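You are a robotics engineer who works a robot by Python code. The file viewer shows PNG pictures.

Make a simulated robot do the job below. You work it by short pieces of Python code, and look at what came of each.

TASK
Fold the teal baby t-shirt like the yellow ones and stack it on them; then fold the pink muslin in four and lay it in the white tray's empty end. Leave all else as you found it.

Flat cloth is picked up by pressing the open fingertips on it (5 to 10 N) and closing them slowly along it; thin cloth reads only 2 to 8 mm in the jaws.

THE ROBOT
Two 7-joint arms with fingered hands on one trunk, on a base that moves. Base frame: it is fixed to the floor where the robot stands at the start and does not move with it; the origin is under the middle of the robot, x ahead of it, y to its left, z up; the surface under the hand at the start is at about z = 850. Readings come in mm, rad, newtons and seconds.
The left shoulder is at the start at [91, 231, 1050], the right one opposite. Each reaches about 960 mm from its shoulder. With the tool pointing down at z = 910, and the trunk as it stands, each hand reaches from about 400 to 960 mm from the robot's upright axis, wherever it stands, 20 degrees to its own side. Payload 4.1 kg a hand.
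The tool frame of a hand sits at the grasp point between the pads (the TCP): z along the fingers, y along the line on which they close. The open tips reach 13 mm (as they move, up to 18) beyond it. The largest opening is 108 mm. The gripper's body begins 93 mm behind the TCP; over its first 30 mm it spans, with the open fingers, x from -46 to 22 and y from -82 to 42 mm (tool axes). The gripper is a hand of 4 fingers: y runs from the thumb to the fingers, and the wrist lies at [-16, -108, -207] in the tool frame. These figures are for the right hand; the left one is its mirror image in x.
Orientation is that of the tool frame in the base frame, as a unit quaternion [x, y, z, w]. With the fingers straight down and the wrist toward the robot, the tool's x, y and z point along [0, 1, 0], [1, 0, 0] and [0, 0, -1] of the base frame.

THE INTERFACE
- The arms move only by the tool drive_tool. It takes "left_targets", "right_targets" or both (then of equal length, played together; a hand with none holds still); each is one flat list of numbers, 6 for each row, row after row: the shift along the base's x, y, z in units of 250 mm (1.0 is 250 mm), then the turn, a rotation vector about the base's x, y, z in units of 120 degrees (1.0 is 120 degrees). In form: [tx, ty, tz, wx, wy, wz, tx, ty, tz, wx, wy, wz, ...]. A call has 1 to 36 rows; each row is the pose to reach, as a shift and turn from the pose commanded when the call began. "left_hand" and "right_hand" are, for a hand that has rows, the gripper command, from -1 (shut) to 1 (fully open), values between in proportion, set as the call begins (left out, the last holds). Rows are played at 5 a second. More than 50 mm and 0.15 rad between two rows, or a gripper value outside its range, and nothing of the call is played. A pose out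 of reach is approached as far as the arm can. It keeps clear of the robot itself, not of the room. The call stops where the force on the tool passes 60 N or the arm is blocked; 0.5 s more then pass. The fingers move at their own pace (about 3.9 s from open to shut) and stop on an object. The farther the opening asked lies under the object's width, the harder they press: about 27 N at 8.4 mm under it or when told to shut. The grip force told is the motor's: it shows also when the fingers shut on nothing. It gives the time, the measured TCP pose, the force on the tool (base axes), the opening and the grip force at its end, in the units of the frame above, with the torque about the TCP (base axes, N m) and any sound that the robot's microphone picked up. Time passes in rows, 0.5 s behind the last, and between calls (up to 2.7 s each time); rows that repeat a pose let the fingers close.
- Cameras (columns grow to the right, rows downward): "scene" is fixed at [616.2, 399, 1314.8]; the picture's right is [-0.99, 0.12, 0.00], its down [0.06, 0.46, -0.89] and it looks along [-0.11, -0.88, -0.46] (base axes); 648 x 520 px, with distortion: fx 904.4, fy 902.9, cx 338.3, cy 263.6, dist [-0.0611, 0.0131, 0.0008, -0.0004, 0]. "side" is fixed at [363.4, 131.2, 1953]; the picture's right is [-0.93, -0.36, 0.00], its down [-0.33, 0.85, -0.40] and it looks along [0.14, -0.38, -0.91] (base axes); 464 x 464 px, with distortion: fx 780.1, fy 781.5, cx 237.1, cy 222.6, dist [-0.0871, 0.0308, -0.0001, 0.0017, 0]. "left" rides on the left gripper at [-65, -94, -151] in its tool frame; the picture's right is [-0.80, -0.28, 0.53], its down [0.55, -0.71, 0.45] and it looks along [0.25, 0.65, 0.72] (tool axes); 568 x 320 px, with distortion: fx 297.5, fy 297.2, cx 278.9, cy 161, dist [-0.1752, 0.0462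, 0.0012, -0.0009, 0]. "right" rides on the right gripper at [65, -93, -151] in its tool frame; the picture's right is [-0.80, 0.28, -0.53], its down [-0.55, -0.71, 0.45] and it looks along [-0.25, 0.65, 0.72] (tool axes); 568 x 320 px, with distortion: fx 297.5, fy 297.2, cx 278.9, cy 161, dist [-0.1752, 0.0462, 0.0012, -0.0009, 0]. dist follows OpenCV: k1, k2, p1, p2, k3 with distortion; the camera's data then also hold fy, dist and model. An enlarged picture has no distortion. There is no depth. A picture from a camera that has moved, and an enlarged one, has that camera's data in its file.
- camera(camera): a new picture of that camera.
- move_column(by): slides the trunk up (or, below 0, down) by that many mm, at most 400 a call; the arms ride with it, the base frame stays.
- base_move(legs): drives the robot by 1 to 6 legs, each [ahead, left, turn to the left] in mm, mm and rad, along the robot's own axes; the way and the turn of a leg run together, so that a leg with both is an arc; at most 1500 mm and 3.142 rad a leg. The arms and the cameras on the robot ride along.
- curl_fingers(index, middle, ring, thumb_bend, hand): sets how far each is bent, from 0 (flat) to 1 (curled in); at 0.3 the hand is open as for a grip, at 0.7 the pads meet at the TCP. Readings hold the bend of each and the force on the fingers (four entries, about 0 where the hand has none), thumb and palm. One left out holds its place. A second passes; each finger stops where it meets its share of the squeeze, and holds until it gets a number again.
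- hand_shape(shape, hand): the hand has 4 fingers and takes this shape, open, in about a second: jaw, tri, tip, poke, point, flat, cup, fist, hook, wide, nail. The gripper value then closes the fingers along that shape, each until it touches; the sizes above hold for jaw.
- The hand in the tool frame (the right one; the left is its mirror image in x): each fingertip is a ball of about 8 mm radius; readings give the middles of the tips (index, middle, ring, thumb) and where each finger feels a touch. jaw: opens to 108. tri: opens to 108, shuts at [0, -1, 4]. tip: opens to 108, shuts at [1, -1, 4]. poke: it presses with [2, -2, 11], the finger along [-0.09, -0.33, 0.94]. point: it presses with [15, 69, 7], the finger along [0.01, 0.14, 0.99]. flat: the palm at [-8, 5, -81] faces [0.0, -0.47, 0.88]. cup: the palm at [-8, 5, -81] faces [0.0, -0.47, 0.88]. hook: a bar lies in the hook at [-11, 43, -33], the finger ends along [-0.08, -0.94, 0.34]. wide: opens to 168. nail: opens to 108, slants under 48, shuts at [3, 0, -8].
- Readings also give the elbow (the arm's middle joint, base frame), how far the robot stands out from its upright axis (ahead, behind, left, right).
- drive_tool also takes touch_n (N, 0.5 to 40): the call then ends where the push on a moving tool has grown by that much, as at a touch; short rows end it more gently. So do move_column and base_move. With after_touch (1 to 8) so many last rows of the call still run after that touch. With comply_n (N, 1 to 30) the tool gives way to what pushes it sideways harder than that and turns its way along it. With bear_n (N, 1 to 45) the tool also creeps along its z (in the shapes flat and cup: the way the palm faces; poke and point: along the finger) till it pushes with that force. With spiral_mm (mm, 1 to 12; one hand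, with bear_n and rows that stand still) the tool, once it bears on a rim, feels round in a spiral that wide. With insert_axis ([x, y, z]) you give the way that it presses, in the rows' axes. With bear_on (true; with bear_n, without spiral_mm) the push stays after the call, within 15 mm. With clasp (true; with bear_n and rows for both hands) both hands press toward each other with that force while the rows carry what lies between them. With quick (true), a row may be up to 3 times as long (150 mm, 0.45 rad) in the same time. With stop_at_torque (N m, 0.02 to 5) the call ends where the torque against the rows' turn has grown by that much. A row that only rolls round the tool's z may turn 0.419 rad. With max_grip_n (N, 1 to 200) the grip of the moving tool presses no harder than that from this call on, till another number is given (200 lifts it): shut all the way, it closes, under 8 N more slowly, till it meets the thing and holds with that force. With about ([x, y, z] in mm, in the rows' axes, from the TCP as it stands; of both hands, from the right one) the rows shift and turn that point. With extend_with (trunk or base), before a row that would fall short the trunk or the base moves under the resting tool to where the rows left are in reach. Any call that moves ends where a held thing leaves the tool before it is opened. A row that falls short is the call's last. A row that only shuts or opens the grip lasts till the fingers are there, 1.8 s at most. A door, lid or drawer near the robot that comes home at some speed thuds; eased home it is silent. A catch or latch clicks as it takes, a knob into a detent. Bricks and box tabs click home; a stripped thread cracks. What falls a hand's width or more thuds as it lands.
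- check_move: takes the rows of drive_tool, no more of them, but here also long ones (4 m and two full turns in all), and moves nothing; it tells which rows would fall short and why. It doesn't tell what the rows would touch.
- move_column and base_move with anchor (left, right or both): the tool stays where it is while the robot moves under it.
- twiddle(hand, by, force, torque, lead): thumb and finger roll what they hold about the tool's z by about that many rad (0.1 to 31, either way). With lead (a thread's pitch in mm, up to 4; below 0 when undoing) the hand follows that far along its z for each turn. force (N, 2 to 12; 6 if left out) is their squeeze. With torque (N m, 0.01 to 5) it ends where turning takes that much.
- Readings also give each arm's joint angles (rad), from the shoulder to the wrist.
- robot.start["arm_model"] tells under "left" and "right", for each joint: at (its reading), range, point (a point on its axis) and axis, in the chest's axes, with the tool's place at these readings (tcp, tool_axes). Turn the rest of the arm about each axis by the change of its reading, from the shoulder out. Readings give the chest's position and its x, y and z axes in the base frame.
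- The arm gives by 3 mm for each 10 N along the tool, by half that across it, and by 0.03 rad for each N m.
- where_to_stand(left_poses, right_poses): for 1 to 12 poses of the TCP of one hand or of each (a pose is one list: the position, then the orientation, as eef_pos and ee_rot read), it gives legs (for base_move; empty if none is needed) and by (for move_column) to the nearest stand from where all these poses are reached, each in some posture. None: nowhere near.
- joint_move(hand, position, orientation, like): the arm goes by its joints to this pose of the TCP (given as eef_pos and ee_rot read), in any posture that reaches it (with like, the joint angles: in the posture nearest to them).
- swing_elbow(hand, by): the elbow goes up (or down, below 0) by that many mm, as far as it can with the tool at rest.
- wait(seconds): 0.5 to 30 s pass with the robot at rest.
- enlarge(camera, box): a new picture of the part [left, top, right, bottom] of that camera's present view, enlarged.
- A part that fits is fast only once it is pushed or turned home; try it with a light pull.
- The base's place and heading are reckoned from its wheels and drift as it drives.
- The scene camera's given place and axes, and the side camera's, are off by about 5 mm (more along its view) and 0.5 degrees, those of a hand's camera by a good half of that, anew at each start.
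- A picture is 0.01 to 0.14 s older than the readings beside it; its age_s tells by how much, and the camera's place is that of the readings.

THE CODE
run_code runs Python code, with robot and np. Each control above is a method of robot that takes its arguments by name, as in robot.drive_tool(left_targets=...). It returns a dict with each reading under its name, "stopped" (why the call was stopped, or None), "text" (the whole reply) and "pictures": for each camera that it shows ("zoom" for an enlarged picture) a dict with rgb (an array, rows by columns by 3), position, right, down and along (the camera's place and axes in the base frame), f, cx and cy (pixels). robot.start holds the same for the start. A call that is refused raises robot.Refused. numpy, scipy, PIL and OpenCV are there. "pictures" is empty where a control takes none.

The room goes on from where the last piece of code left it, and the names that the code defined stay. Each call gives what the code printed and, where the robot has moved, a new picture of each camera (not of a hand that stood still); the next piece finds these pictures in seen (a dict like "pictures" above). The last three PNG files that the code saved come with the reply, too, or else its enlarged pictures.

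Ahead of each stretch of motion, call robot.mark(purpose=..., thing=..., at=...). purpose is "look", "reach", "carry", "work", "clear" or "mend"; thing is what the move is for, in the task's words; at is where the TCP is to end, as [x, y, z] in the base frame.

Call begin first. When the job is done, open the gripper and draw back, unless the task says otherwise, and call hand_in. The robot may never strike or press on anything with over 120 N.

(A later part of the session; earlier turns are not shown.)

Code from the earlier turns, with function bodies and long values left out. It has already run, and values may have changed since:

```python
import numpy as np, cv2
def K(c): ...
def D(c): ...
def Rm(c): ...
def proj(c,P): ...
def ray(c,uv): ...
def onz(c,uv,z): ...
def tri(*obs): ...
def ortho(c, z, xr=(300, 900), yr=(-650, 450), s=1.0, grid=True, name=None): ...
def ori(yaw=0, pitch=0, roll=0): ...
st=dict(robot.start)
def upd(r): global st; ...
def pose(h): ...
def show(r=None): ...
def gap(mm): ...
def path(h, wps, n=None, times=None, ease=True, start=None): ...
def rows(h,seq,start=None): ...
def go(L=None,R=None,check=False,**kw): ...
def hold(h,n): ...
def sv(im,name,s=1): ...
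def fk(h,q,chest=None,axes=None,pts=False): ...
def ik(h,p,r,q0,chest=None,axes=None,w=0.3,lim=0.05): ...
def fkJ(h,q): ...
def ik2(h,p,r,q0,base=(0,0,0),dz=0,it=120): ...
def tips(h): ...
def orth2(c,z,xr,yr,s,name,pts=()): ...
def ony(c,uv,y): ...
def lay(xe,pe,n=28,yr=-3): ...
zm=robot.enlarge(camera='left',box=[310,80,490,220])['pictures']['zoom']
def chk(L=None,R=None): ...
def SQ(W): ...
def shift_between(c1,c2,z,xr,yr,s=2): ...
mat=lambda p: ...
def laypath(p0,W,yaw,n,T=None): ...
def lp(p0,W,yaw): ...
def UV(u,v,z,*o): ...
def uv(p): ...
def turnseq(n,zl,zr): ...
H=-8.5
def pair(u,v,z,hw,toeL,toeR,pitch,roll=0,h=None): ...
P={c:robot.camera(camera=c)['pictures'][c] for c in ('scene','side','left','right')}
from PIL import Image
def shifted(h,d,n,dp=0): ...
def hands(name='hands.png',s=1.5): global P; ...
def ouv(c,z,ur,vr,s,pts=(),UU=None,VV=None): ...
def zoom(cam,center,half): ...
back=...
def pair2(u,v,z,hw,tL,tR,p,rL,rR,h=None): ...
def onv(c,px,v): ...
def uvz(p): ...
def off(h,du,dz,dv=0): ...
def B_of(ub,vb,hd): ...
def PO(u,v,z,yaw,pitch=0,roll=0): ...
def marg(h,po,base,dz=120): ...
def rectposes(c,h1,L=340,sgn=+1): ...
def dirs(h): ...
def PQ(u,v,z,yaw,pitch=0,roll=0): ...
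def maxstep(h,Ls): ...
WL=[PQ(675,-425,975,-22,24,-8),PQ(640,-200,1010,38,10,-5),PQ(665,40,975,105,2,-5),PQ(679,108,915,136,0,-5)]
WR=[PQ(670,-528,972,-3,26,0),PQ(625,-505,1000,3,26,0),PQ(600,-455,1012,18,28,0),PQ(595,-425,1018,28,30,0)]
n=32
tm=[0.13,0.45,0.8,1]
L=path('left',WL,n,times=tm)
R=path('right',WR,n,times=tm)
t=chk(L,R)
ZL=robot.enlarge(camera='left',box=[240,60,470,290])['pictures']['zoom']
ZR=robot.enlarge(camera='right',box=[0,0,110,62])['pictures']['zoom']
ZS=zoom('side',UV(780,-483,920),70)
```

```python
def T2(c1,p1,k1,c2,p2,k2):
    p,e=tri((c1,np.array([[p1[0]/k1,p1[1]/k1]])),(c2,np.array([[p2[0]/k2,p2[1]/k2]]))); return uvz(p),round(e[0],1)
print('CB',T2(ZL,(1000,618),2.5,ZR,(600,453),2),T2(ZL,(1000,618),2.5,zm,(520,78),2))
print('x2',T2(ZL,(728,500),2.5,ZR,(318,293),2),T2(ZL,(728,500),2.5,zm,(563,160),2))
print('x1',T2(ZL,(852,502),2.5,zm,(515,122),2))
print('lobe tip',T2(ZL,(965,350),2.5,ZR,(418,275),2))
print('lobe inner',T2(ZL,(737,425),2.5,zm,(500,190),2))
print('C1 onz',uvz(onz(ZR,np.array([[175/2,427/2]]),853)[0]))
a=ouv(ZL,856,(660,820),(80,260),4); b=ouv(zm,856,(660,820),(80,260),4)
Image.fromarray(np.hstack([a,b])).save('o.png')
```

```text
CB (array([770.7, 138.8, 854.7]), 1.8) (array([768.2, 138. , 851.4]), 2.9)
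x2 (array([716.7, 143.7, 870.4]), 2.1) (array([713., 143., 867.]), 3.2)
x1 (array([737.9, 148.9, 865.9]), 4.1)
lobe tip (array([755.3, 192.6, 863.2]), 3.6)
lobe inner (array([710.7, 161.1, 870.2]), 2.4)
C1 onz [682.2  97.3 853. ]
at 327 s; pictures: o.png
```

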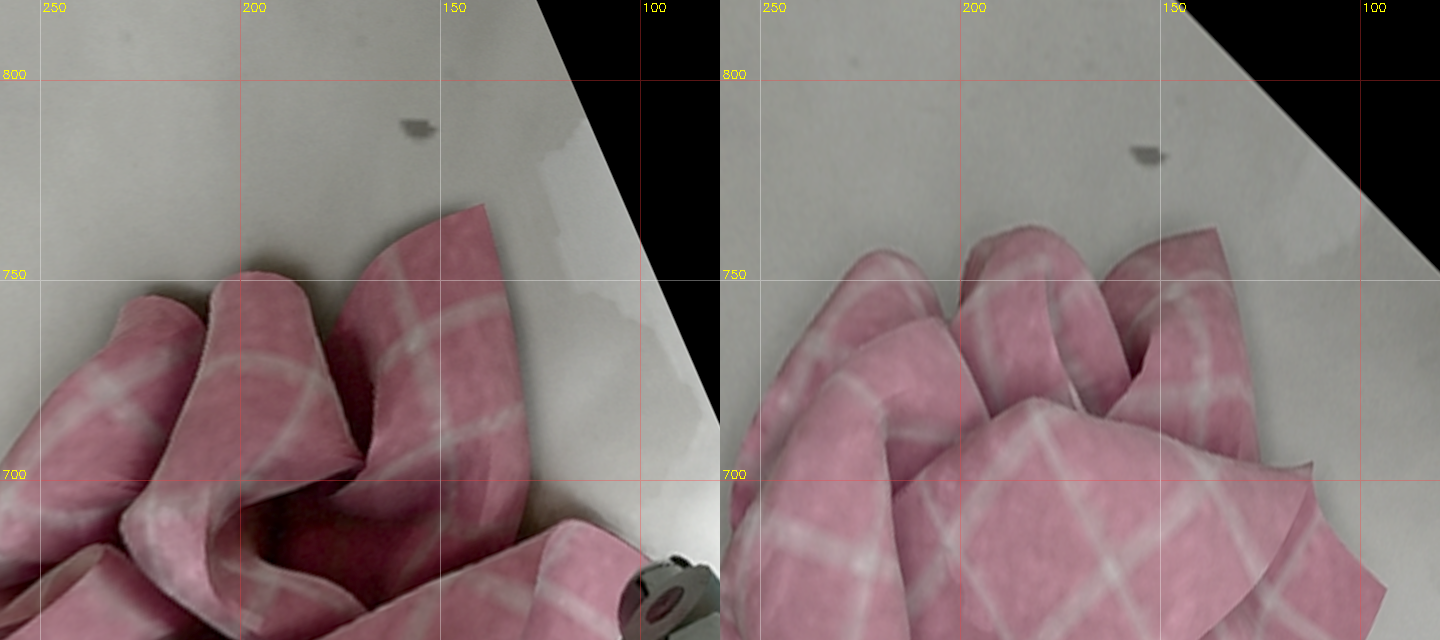

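```python
WL=[PQ(735,130,905,131,0,-5),PQ(751.5,138.5,868,130,0,-5)]
L=path('left',WL,7)
t=chk(L);print(t)
robot.mark(purpose='reach',thing='pink muslin (free corner)',at=[float(x) for x in np.round(WL[-1][0])])
if 'every row' in t:
    r=go(L)
    r=go(hold('left',5),bear_n=6.5)
    print([ (tuple(uv(t)),round(t[2])) for t in tips('left')])
    hands()
    ZL=robot.enlarge(camera='left',box=[200,140,440,320])['pictures']['zoom']; sv(np.clip(255*(ZL['rgb']/255.)**0.8,0,255).astype(np.uint8),'zl.png',2)
    q=proj(P['right'],np.array([UV(750,140,865)]))[0]; print(q)
    ZR=robot.enlarge(camera='right',box=[0,5,110,67])['pictures']['zoom']; sv(np.clip(255*(ZR['rgb']/255.)**0.7,0,255).astype(np.uint8),'zr.png',2)
```

```text
every row is in reach
stopped: None t 329.2
left [763.6, 24.9, 867.0] F [-0.6, 0.7, 0.7] gap 35.4 grip 0.0 ff [0.0, 0.1, 0.0, 0.0, 0.0, 0.0] q [ 1.49  0.76 -1.82  0.59 -1.58  1.74 -0.76]
right [525.8, -508.7, 1018.5] F [-0.8, -1.1, -2.3] gap 44.1 grip 0.0 ff [0.0, 0.0, 0.0, 0.0, 0.1, 0.0] q [ 1.81  1.32 -1.72  2.36 -2.71  0.76 -1.49]
stopped: None t 330.3
left [763.8, 26.2, 863.3] F [-0.3, 0.7, 5.0] gap 36.3 grip 0.2 ff [0.0, 0.0, 0.0, 0.0, 0.0, 0.0] q [ 1.48  0.76 -1.82  0.58 -1.58  1.73 -0.76]
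right [525.2, -508.9, 1018.7] F [-0.8, -1.3, -2.2] gap 44.1 grip 0.1 ff [0.1, 0.0, 0.0, 0.0, 0.0, 0.1] q [ 1.81  1.32 -1.72  2.36 -2.71  0.76 -1.49]
[((np.float64(741.5), np.float64(163.4)), 860), ((np.float64(727.8), np.float64(151.8)), 859), ((np.float64(712.7), np.float64(140.8)), 861), ((np.float64(767.5), np.float64(117.3)), 860)]
[46.78197699 37.48165804]
at 330 s; pictures: scene, left, side, hands.png, zl.png, zr.png
```

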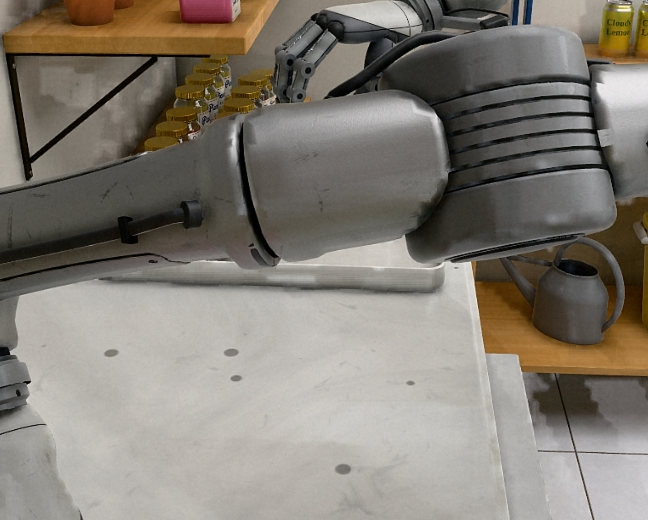

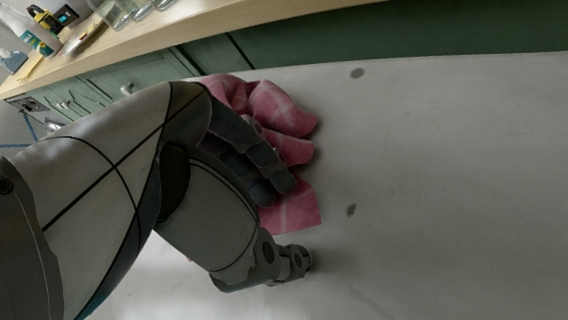

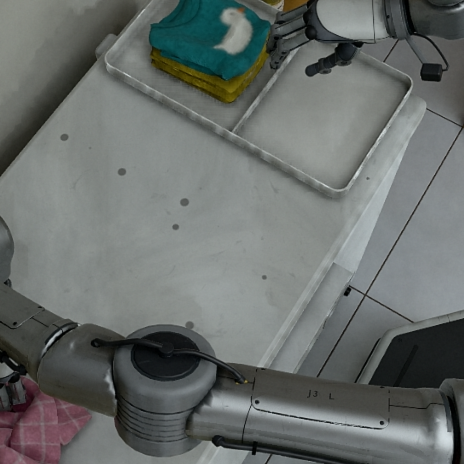

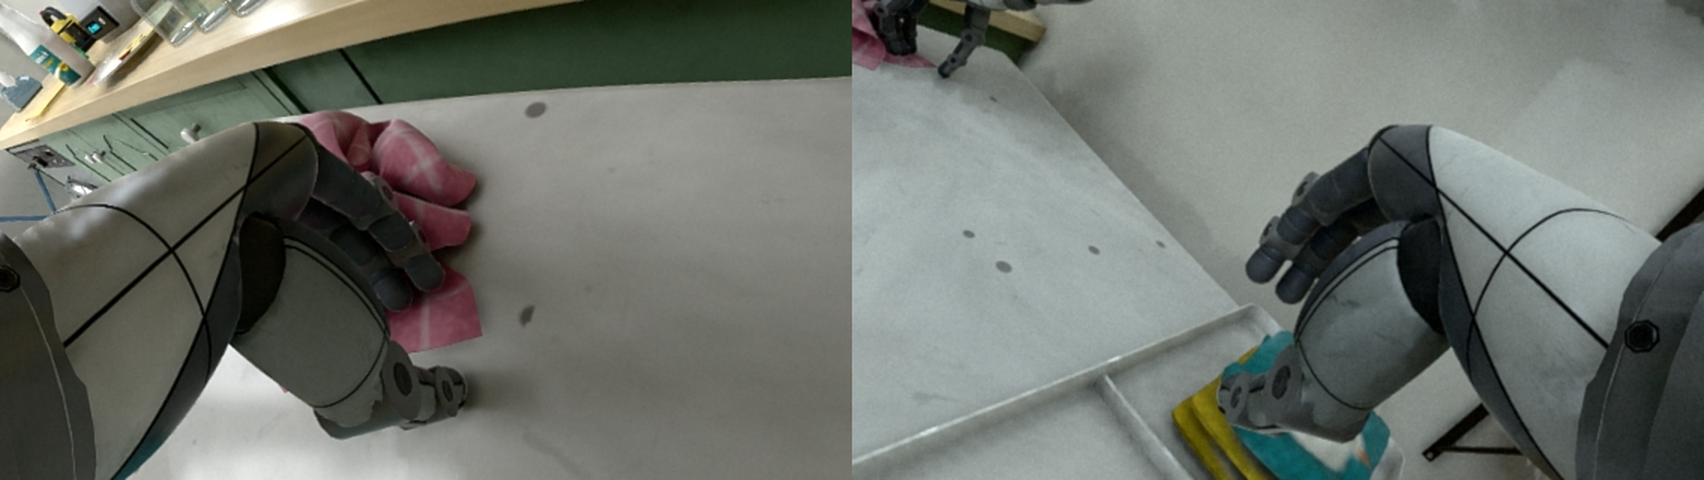

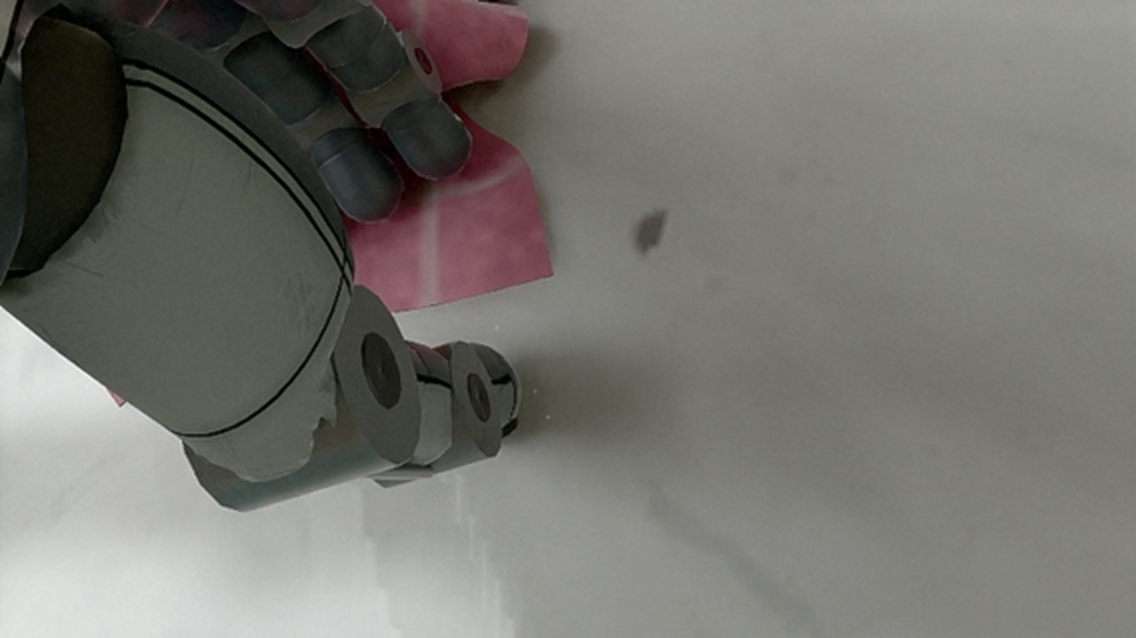

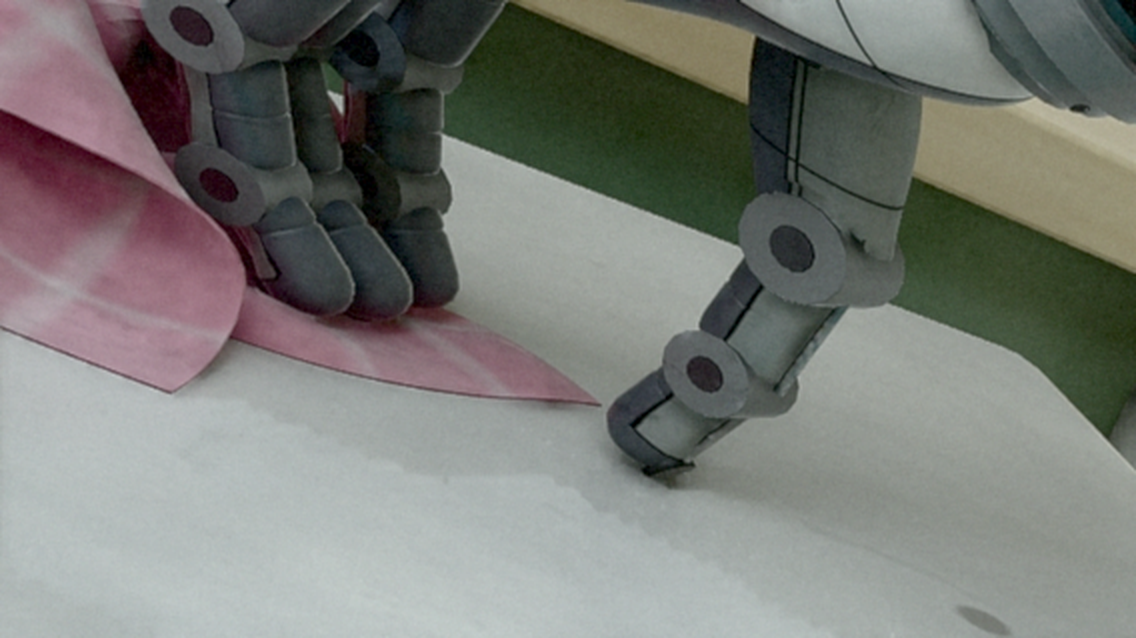

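```python
robot.mark(purpose='work',thing='pink muslin (pinch the corner)',at=[float(x) for x in np.round(pose('left')[0])])
r=go(shifted('left',-back('left',5),9),bear_n=7,left_hand=-1)
L=path('left',[PQ(740,135,885,130,0,-5),PQ(715,110,945,122,0,-5)],6)
t=chk(L);print(t)
if 'every row' in t: r=go(L)
hands()
def br(im,g=0.75): return np.clip(255*(im/255.)**g,0,255).astype(np.uint8)
ZL=robot.enlarge(camera='left',box=[180,110,460,320])['pictures']['zoom']; sv(br(ZL['rgb']),'zl.png',2)
ZR=robot.enlarge(camera='right',box=[0,0,140,79])['pictures']['zoom']; sv(br(ZR['rgb']),'zr.png',1.5)
```

```text
stopped: None t 334.4
left [761.8, 29.1, 863.4] F [-0.6, 0.9, 7.7] gap 0.0 grip 26.7 ff [0.0, 0.0, 0.0, 0.0, 0.1, 0.1] q [ 1.48  0.77 -1.82  0.6  -1.58  1.73 -0.75]
right [524.9, -508.7, 1019.0] F [-0.2, -0.9, -2.1] gap 44.1 grip 0.0 ff [0.0, 0.0, 0.1, 0.1, 0.0, 0.0] q [ 1.81  1.32 -1.72  2.36 -2.71  0.76 -1.49]
every row is in reach
stopped: None t 336.2
left [722.7, 4.4, 942.6] F [0.6, 0.1, 0.4] gap 0.0 grip 27.1 ff [0.0, 0.0, 0.0, 0.0, 0.0, 0.0] q [ 1.64  0.96 -1.81  1.03 -1.6   1.78 -0.66]
right [525.3, -508.2, 1018.9] F [-0.6, 0.0, -1.7] gap 44.1 grip 0.0 ff [0.0, 0.0, 0.1, 0.0, 0.0, 0.0] q [ 1.81  1.32 -1.72  2.36 -2.71  0.76 -1.49]
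at 336 s; pictures: scene, left, side, hands.png, zl.png, zr.png
```

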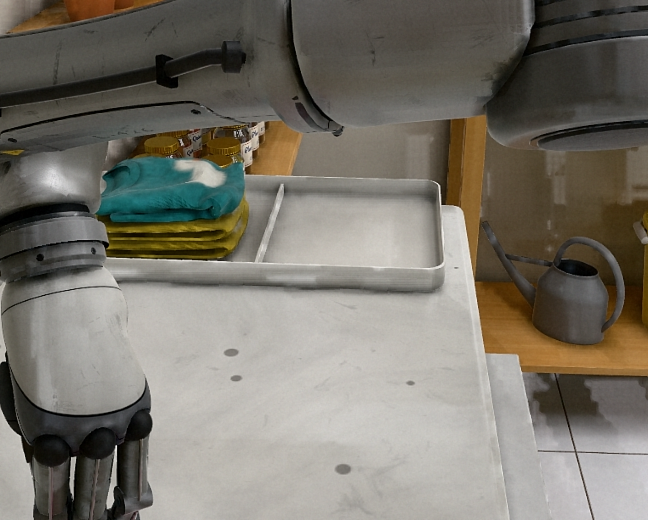

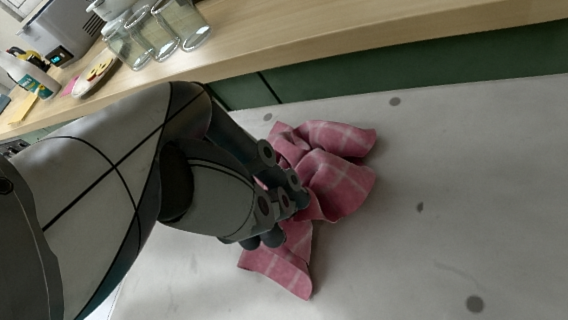

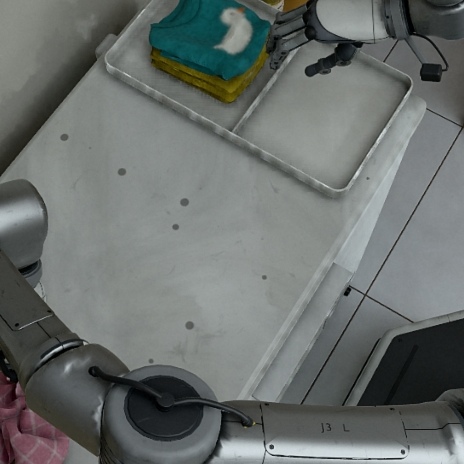

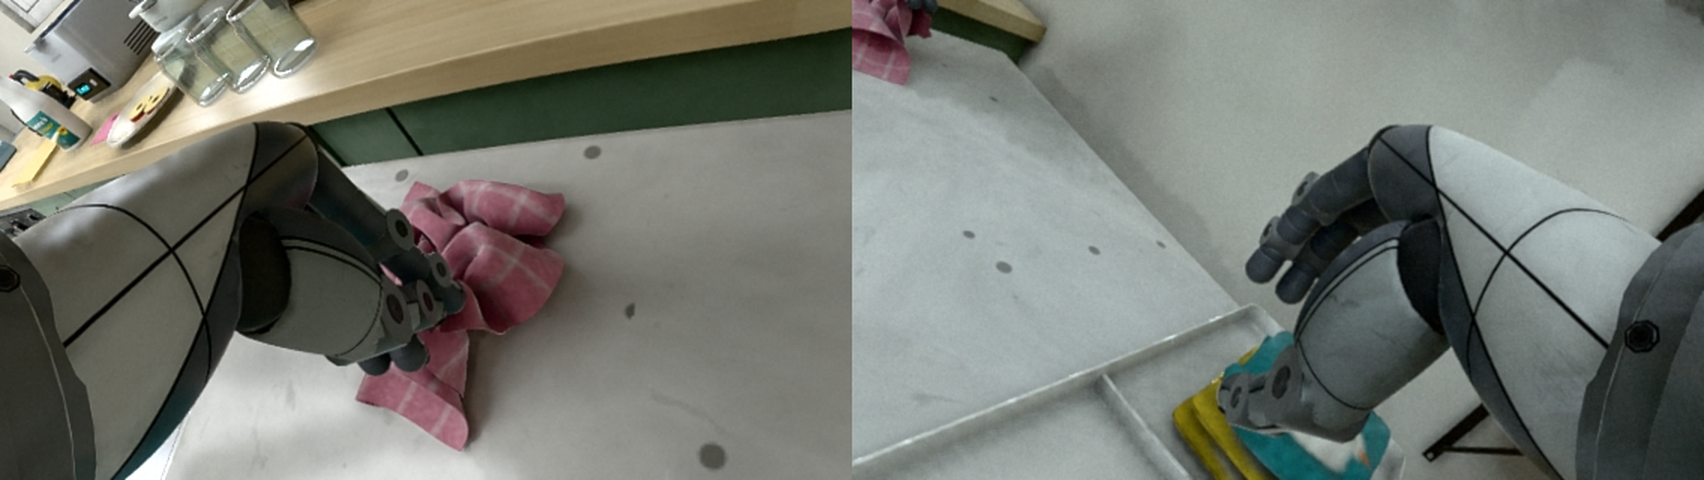

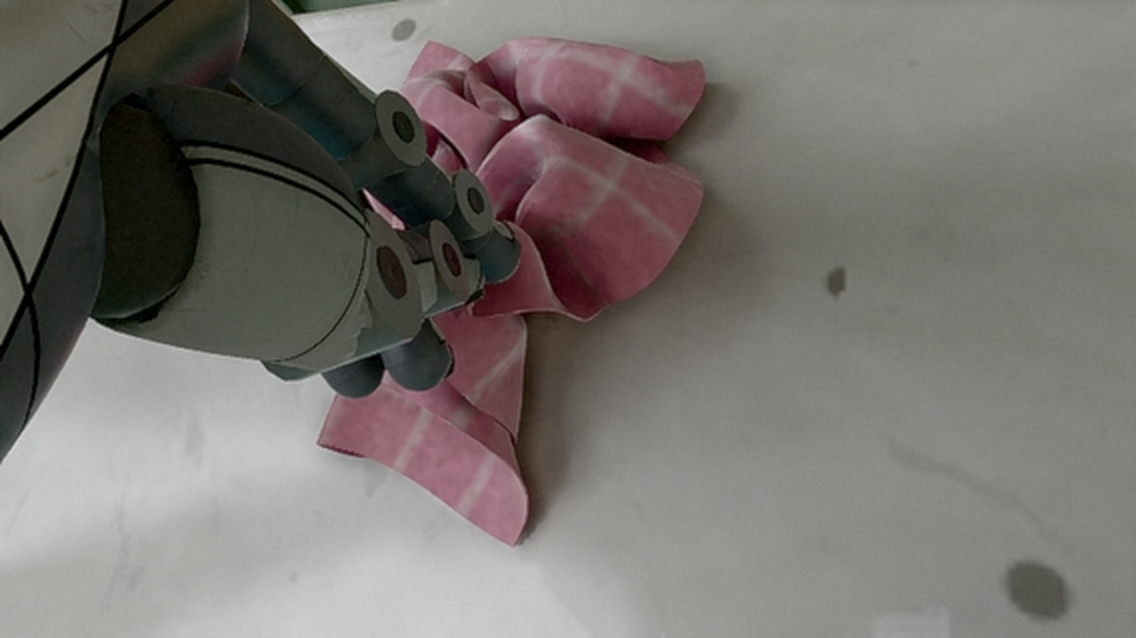

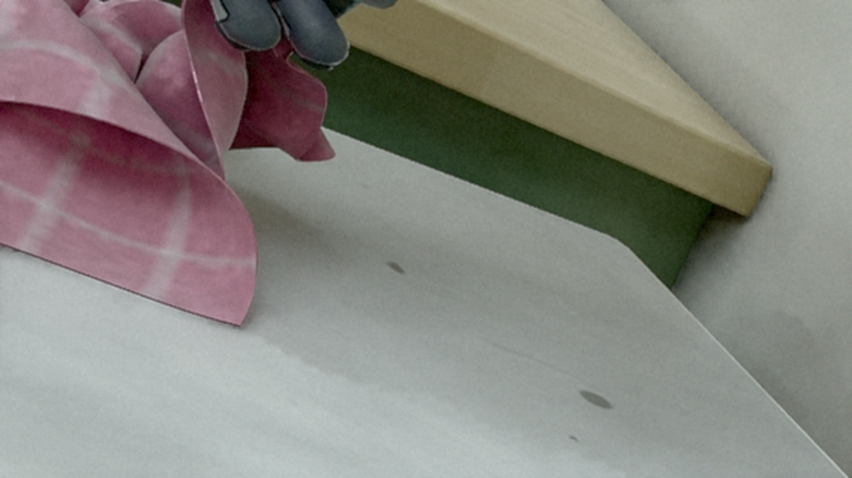

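```python
print(np.round(st['left_fingertips']))
robot.mark(purpose='work',thing='pink muslin (lift by one corner to open it out)',at=[float(x) for x in np.round(UV(660,-70,1290))])
WL=[PQ(690,80,1060,110,12,-5),PQ(670,10,1190,92,26,-5),PQ(660,-70,1290,75,38,-5)]
L=path('left',WL,18)
t=chk(L);print(t)
if 'every row' in t: r=go(L)
hands(); print(st['left_elbow'])
sv(P['scene']['rgb'],'scene.png',1.6)
```

```text
[[-14.  11.   8.]
 [ 10.  -8.  -1.]
 [ 28.   0.   1.]
 [ -4.   8.   1.]]
every row is in reach
stopped: None t 341.2
left [642.8, -167.0, 1288.8] F [-0.1, 0.5, -0.7] gap 0.0 grip 2.4 ff [0.0, 0.1, 0.0, 0.1, 0.0, 0.1] q [ 2.5   0.68 -2.2   1.44 -1.7   1.92 -1.17]
right [525.3, -509.1, 1018.7] F [-1.2, -1.2, -1.3] gap 44.1 grip 0.1 ff [0.0, 0.1, 0.1, 0.1, 0.0, 0.0] q [ 1.81  1.31 -1.72  2.36 -2.71  0.76 -1.49]
[335.0, -91.0, 1487.0]
at 341 s; pictures: scene, left, side, hands.png, scene.png
```

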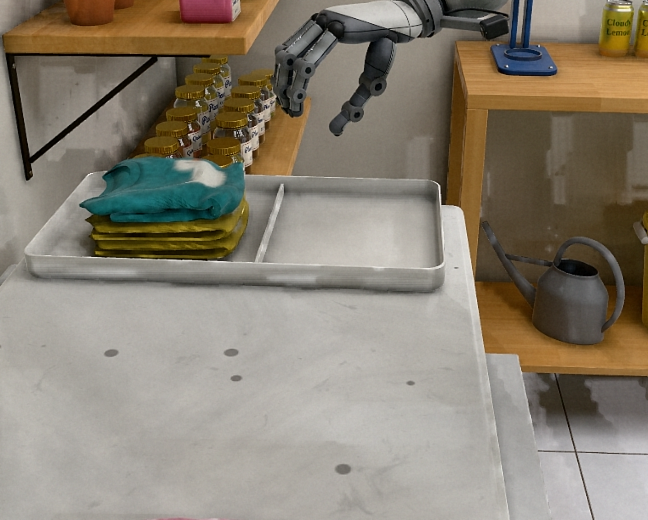

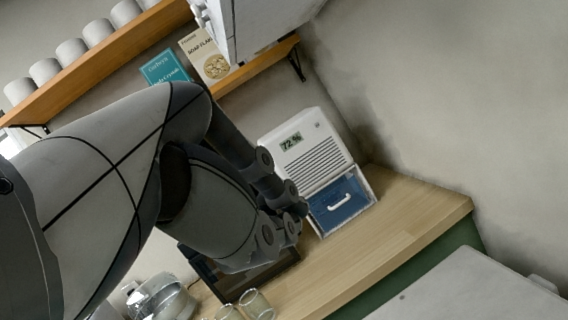

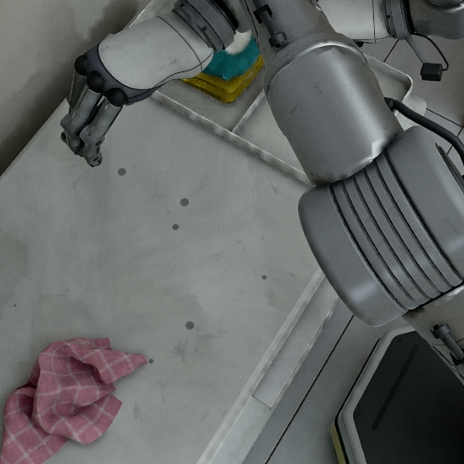

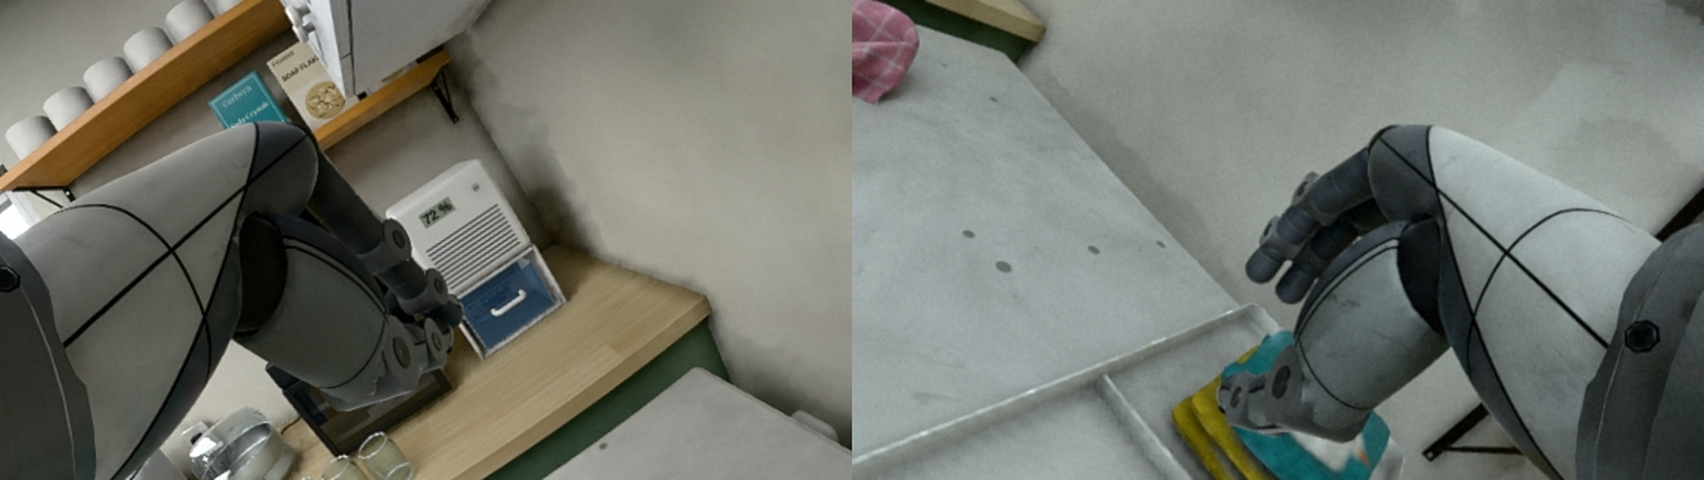

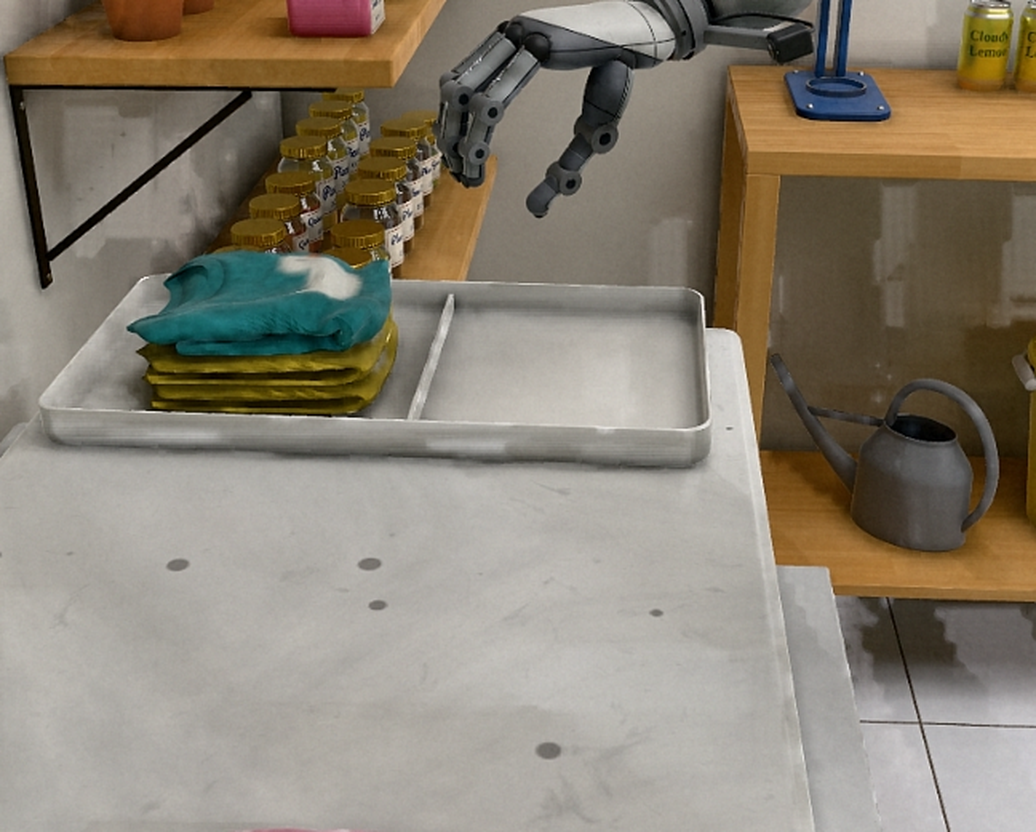

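```python
ZM=robot.enlarge(camera='side',box=[0,304,160,464])['pictures']['zoom']; sv(br(ZM['rgb']),'zm_now.png',2.2)
Image.fromarray(ouv(ZM,856,(530,790),(-10,250),3.6)).save('o.png')
ZR=robot.enlarge(camera='right',box=[0,0,140,79])['pictures']['zoom']; sv(br(ZR['rgb']),'zr.png',1.5)
print(np.round(st['left_fingertips']))
```

```text
[[-11.   4.   5.]
 [  9.   2.   4.]
 [ 29.   5.   1.]
 [ -2.  -5.  -1.]]
at 341 s; pictures: zm_now.png, o.png, zr.png
```

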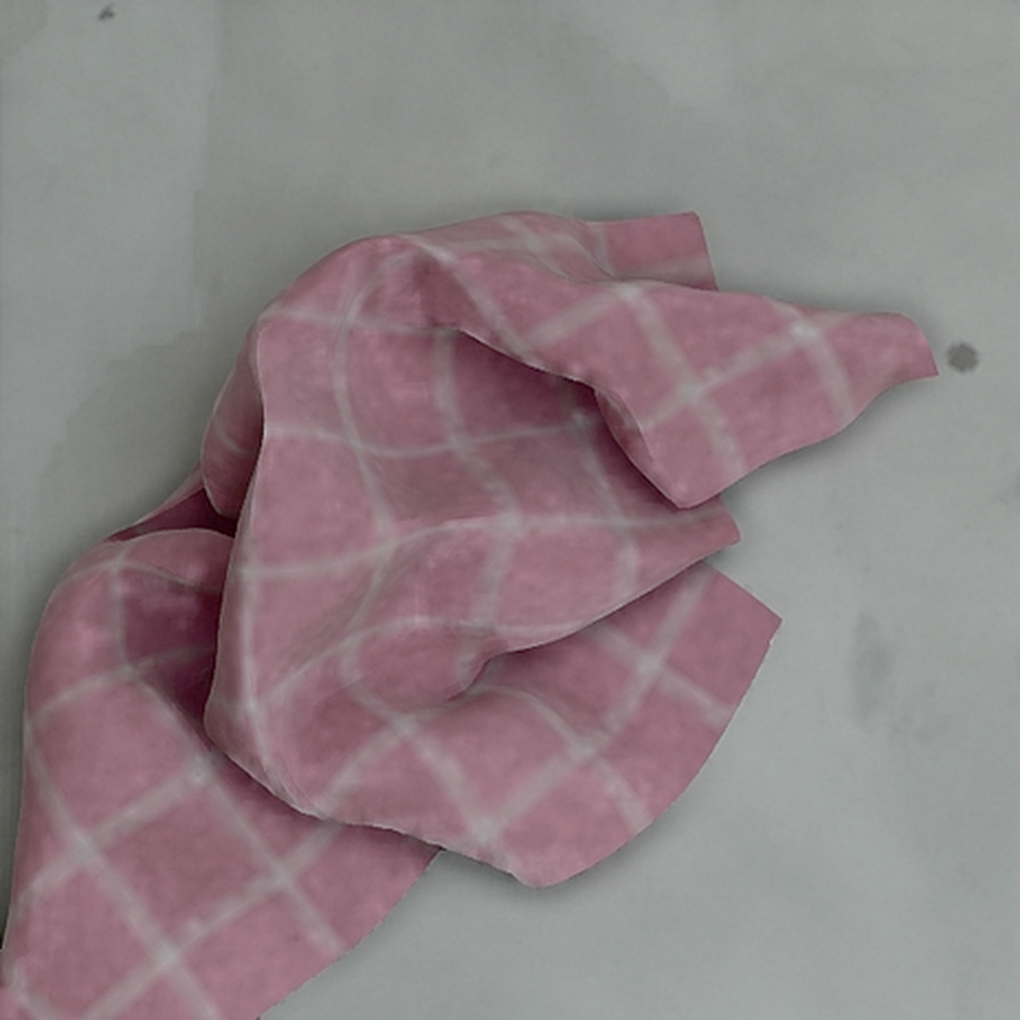

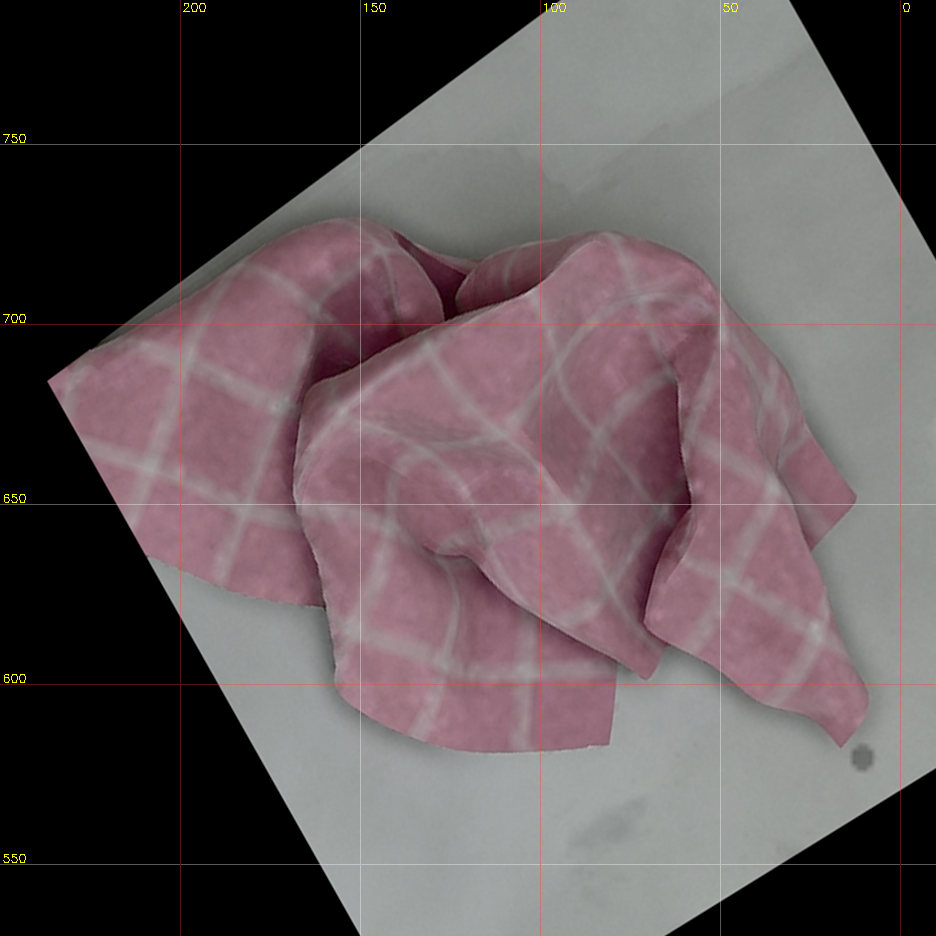

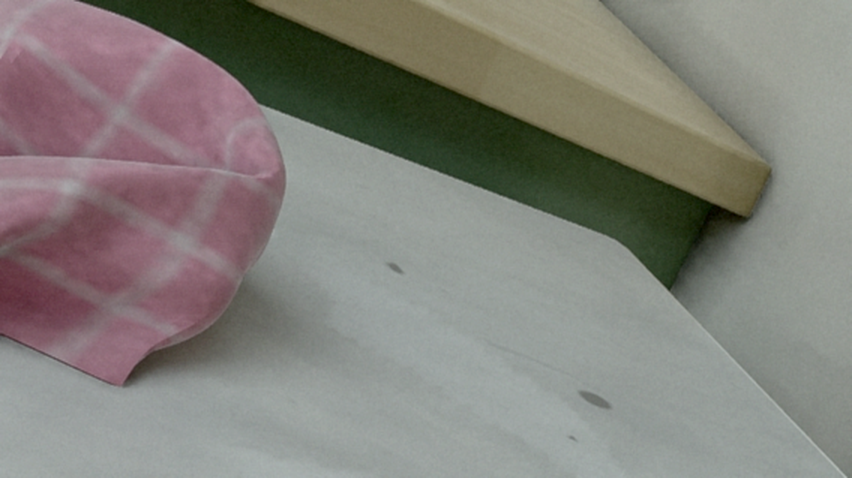

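```python
robot.mark(purpose='mend',thing='pink muslin (take two neighbouring corners after it slipped)',at=[float(x) for x in np.round(UV(594,28,910))])
WL=[PQ(650,60,1230,60,28,-5),PQ(625,170,1100,42,14,-5),PQ(610,190,1010,35,8,-5)]
WR=[PQ(590,-300,1010,28,24,2),PQ(590,-100,975,24,10,4),PQ(594,28,912,20,0,5)]
n=20
L=path('left',WL,n,times=[0.35,0.72,1]);R=path('right',WR,n,times=[0.38,0.74,1])
print(maxstep('left',L),maxstep('right',R))
t=chk(L,R);print(t)
if 'every row' in t:
    r=go(L,R,left_hand=gap(36),right_hand=gap(36))
    hands(); print(st['left_elbow'],st['right_elbow'])
    pts=list(tips('right'))
    ZR=robot.enlarge(camera='right',box=[60,80,380,320])['pictures']['zoom']; sv(br(ZR['rgb']),'zr.png',2)
    a=ouv(P['right'],856,(540,720),(-30,170),3.5,pts); b=ouv(P['left'],856,(540,720),(-30,170),3.5,pts); Image.fromarray(np.hstack([a,b])).save('o.png')
```

```text
(np.float64(33.1), 0.069) (np.float64(38.7), 0.045)
every row is in reach
stopped: None t 346.3
left [631.0, 97.8, 1010.3] F [-1.5, 2.4, 0.8] gap 37.8 grip 0.1 ff [0.0, 0.0, 0.0, 0.1, 0.1, 0.1] q [ 2.1   1.74 -2.17  1.93 -2.04  0.99 -1.73]
right [592.3, -58.6, 911.8] F [-1.0, -0.5, -0.1] gap 36.0 grip 0.0 ff [0.1, 0.0, 0.1, 0.0, 0.0, 0.1] q [ 1.83 -0.03 -1.52  1.03 -1.88  1.01 -1.88]
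[239.0, 254.0, 1310.0] [398.0, -422.0, 1212.0]
at 346 s; pictures: scene, right, left, side, hands.png, zr.png, o.png
```

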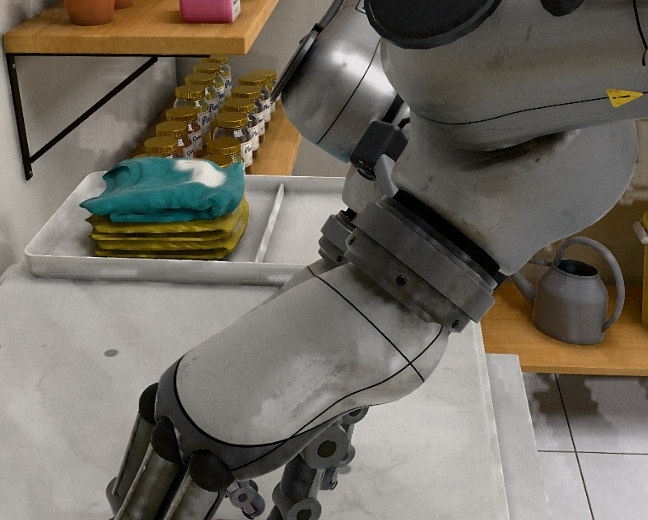

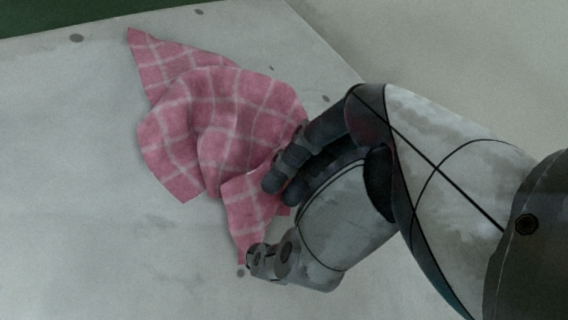

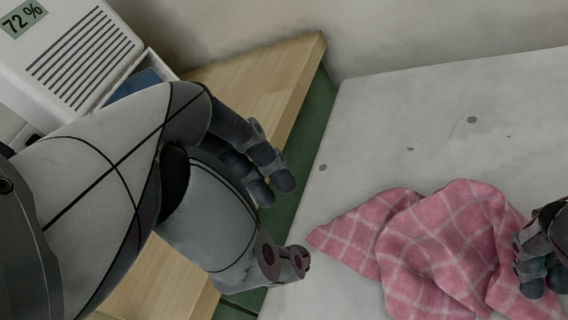

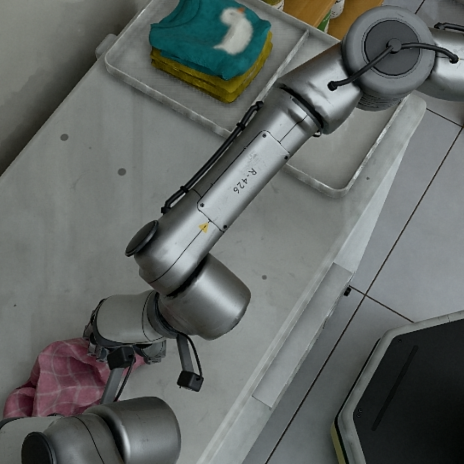

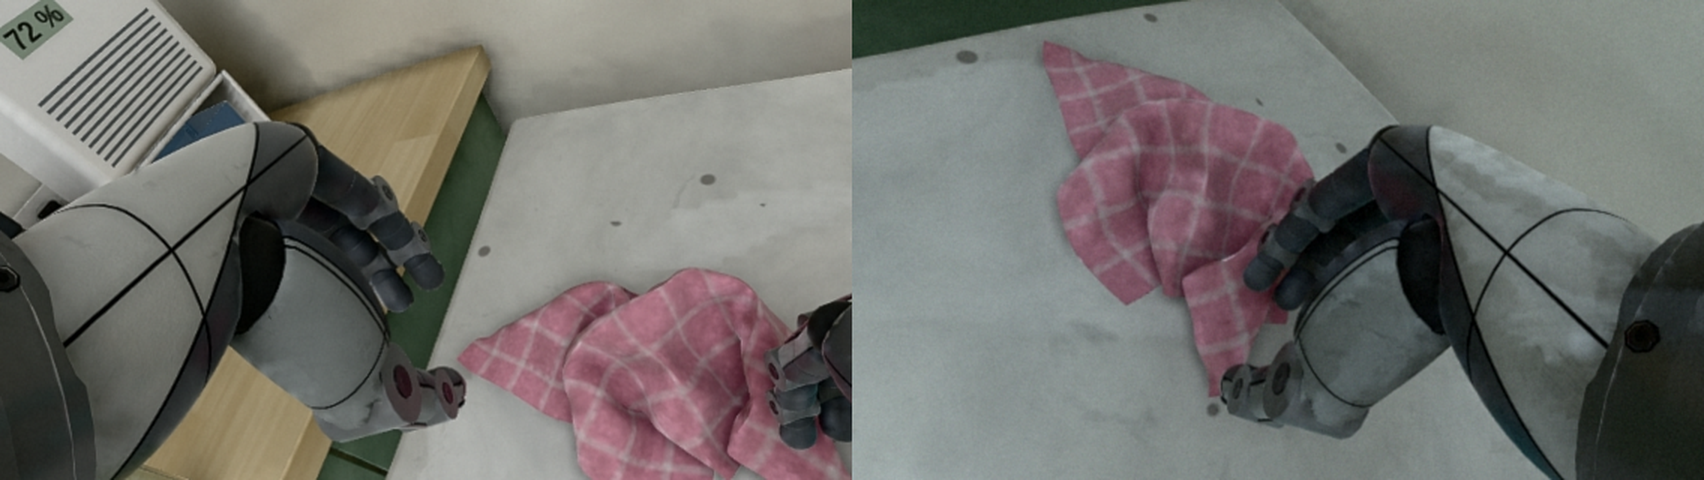

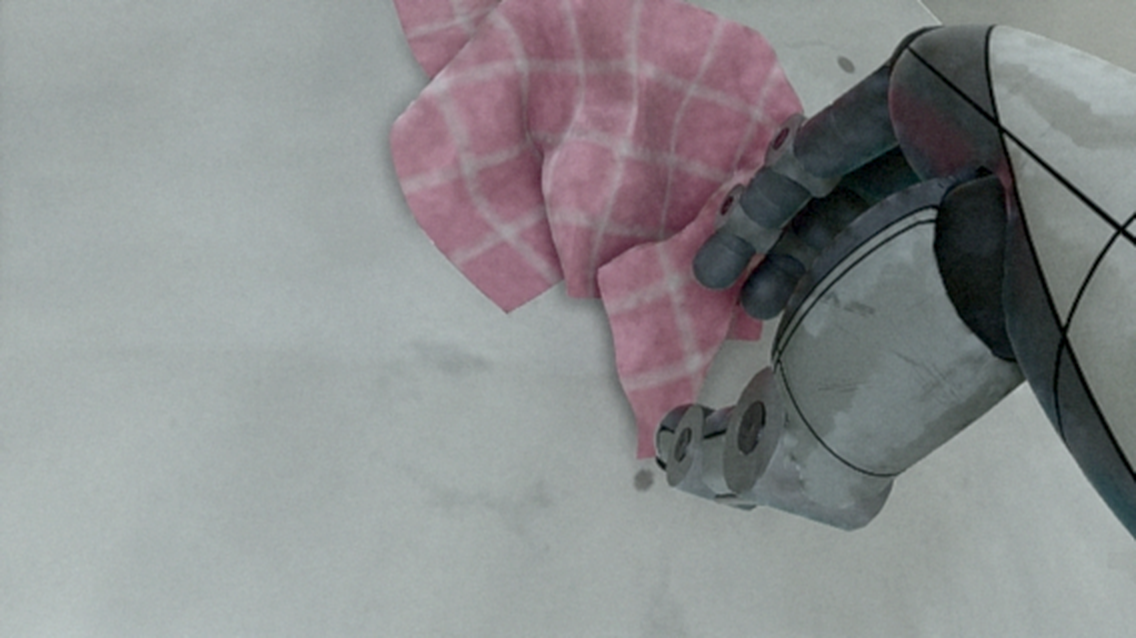

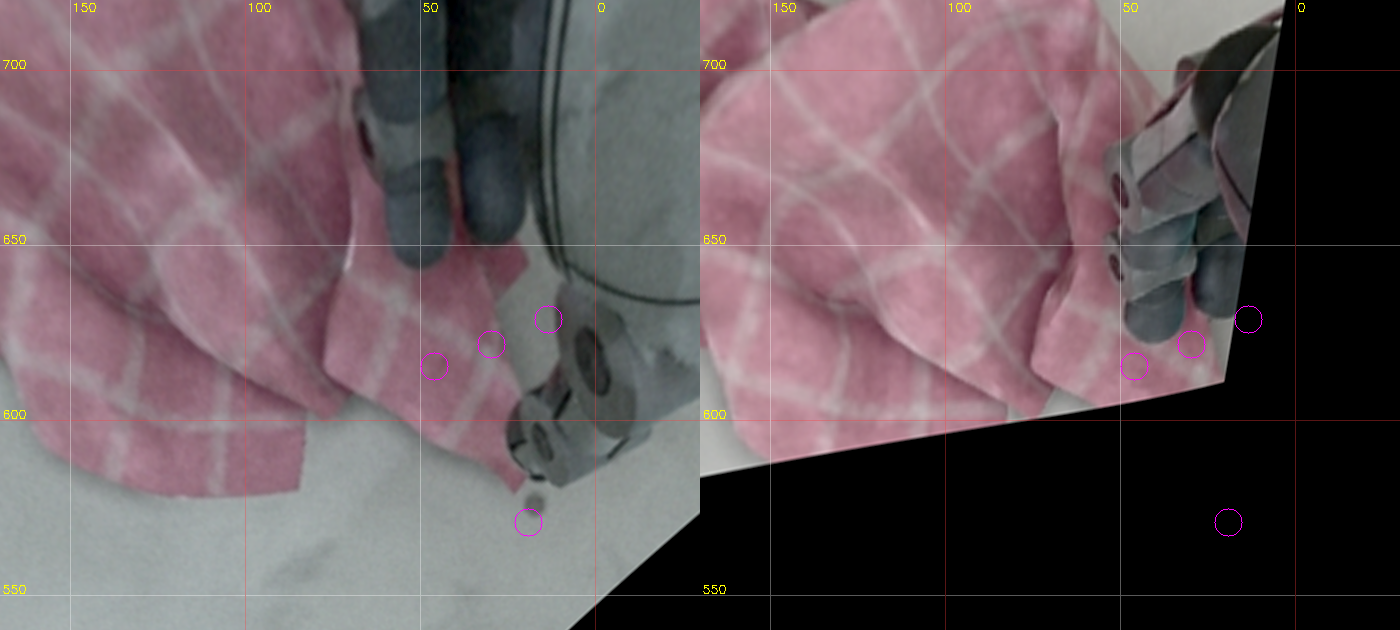

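```python
R=path('right',[PQ(589.5,29,868,20,0,5)],4)
t=chk(None,R);print(t)
if 'every row' in t:
    r=go(None,R)
    r=go(None,hold('right',5),bear_n=6)
    print([ (tuple(uv(t)),round(t[2])) for t in tips('right')])
    r=go(None,shifted('right',-back('right',3),9),bear_n=6,right_hand=-1,max_grip_n=11)
    print(np.round(st['right_fingertips']))
    hands()
    ZR=robot.enlarge(camera='right',box=[130,120,400,320])['pictures']['zoom']; sv(br(ZR['rgb']),'zr.png',2)
```

```text
every row is in reach
stopped: None t 348.0
left [631.3, 97.8, 1009.9] F [-1.4, 2.2, 0.8] gap 37.8 grip 0.1 ff [0.0, 0.1, 0.1, 0.0, 0.0, 0.0] q [ 2.1   1.74 -2.17  1.93 -2.04  0.99 -1.73]
right [586.9, -59.1, 868.4] F [0.4, -0.1, 0.2] gap 36.0 grip 0.1 ff [0.0, 0.0, 0.0, 0.0, 0.0, 0.0] q [ 1.78 -0.06 -1.57  1.03 -1.93  0.97 -1.83]
stopped: None t 349.3
left [631.0, 97.7, 1010.1] F [-1.4, 2.3, 0.7] gap 37.8 grip 0.1 ff [0.1, 0.0, 0.0, 0.0, 0.0, 0.1] q [ 2.1   1.74 -2.17  1.93 -2.04  0.98 -1.73]
right [587.8, -58.8, 863.1] F [0.6, 0.1, 6.2] gap 36.3 grip 0.1 ff [0.1, 0.1, 0.1, 0.0, 0.0, 0.0] q [ 1.77 -0.07 -1.58  1.02 -1.94  0.96 -1.82]
[((np.float64(610.8), np.float64(45.1)), 860), ((np.float64(616.6), np.float64(28.4)), 858), ((np.float64(624.2), np.float64(12.4)), 860), ((np.float64(566.3), np.float64(18.0)), 860)]
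stopped: None t 353.4
left [631.0, 97.6, 1010.3] F [-1.2, 0.9, 1.0] gap 37.8 grip 0.0 ff [0.1, 0.1, 0.0, 0.0, 0.1, 0.1] q [ 2.1   1.74 -2.17  1.93 -2.04  0.98 -1.73]
right [589.5, -57.9, 862.3] F [-1.9, -0.4, 6.6] gap 0.0 grip 10.9 ff [0.0, 0.0, 0.0, 0.0, 0.0, 0.0] q [ 1.76 -0.07 -1.57  1.   -1.93  0.96 -1.84]
[[ 10.   4.   5.]
 [-10.  -3.   2.]
 [-28.   0.  -0.]
 [  2.  -2.   2.]]
at 353 s; pictures: scene, right, side, hands.png, zr.png
```

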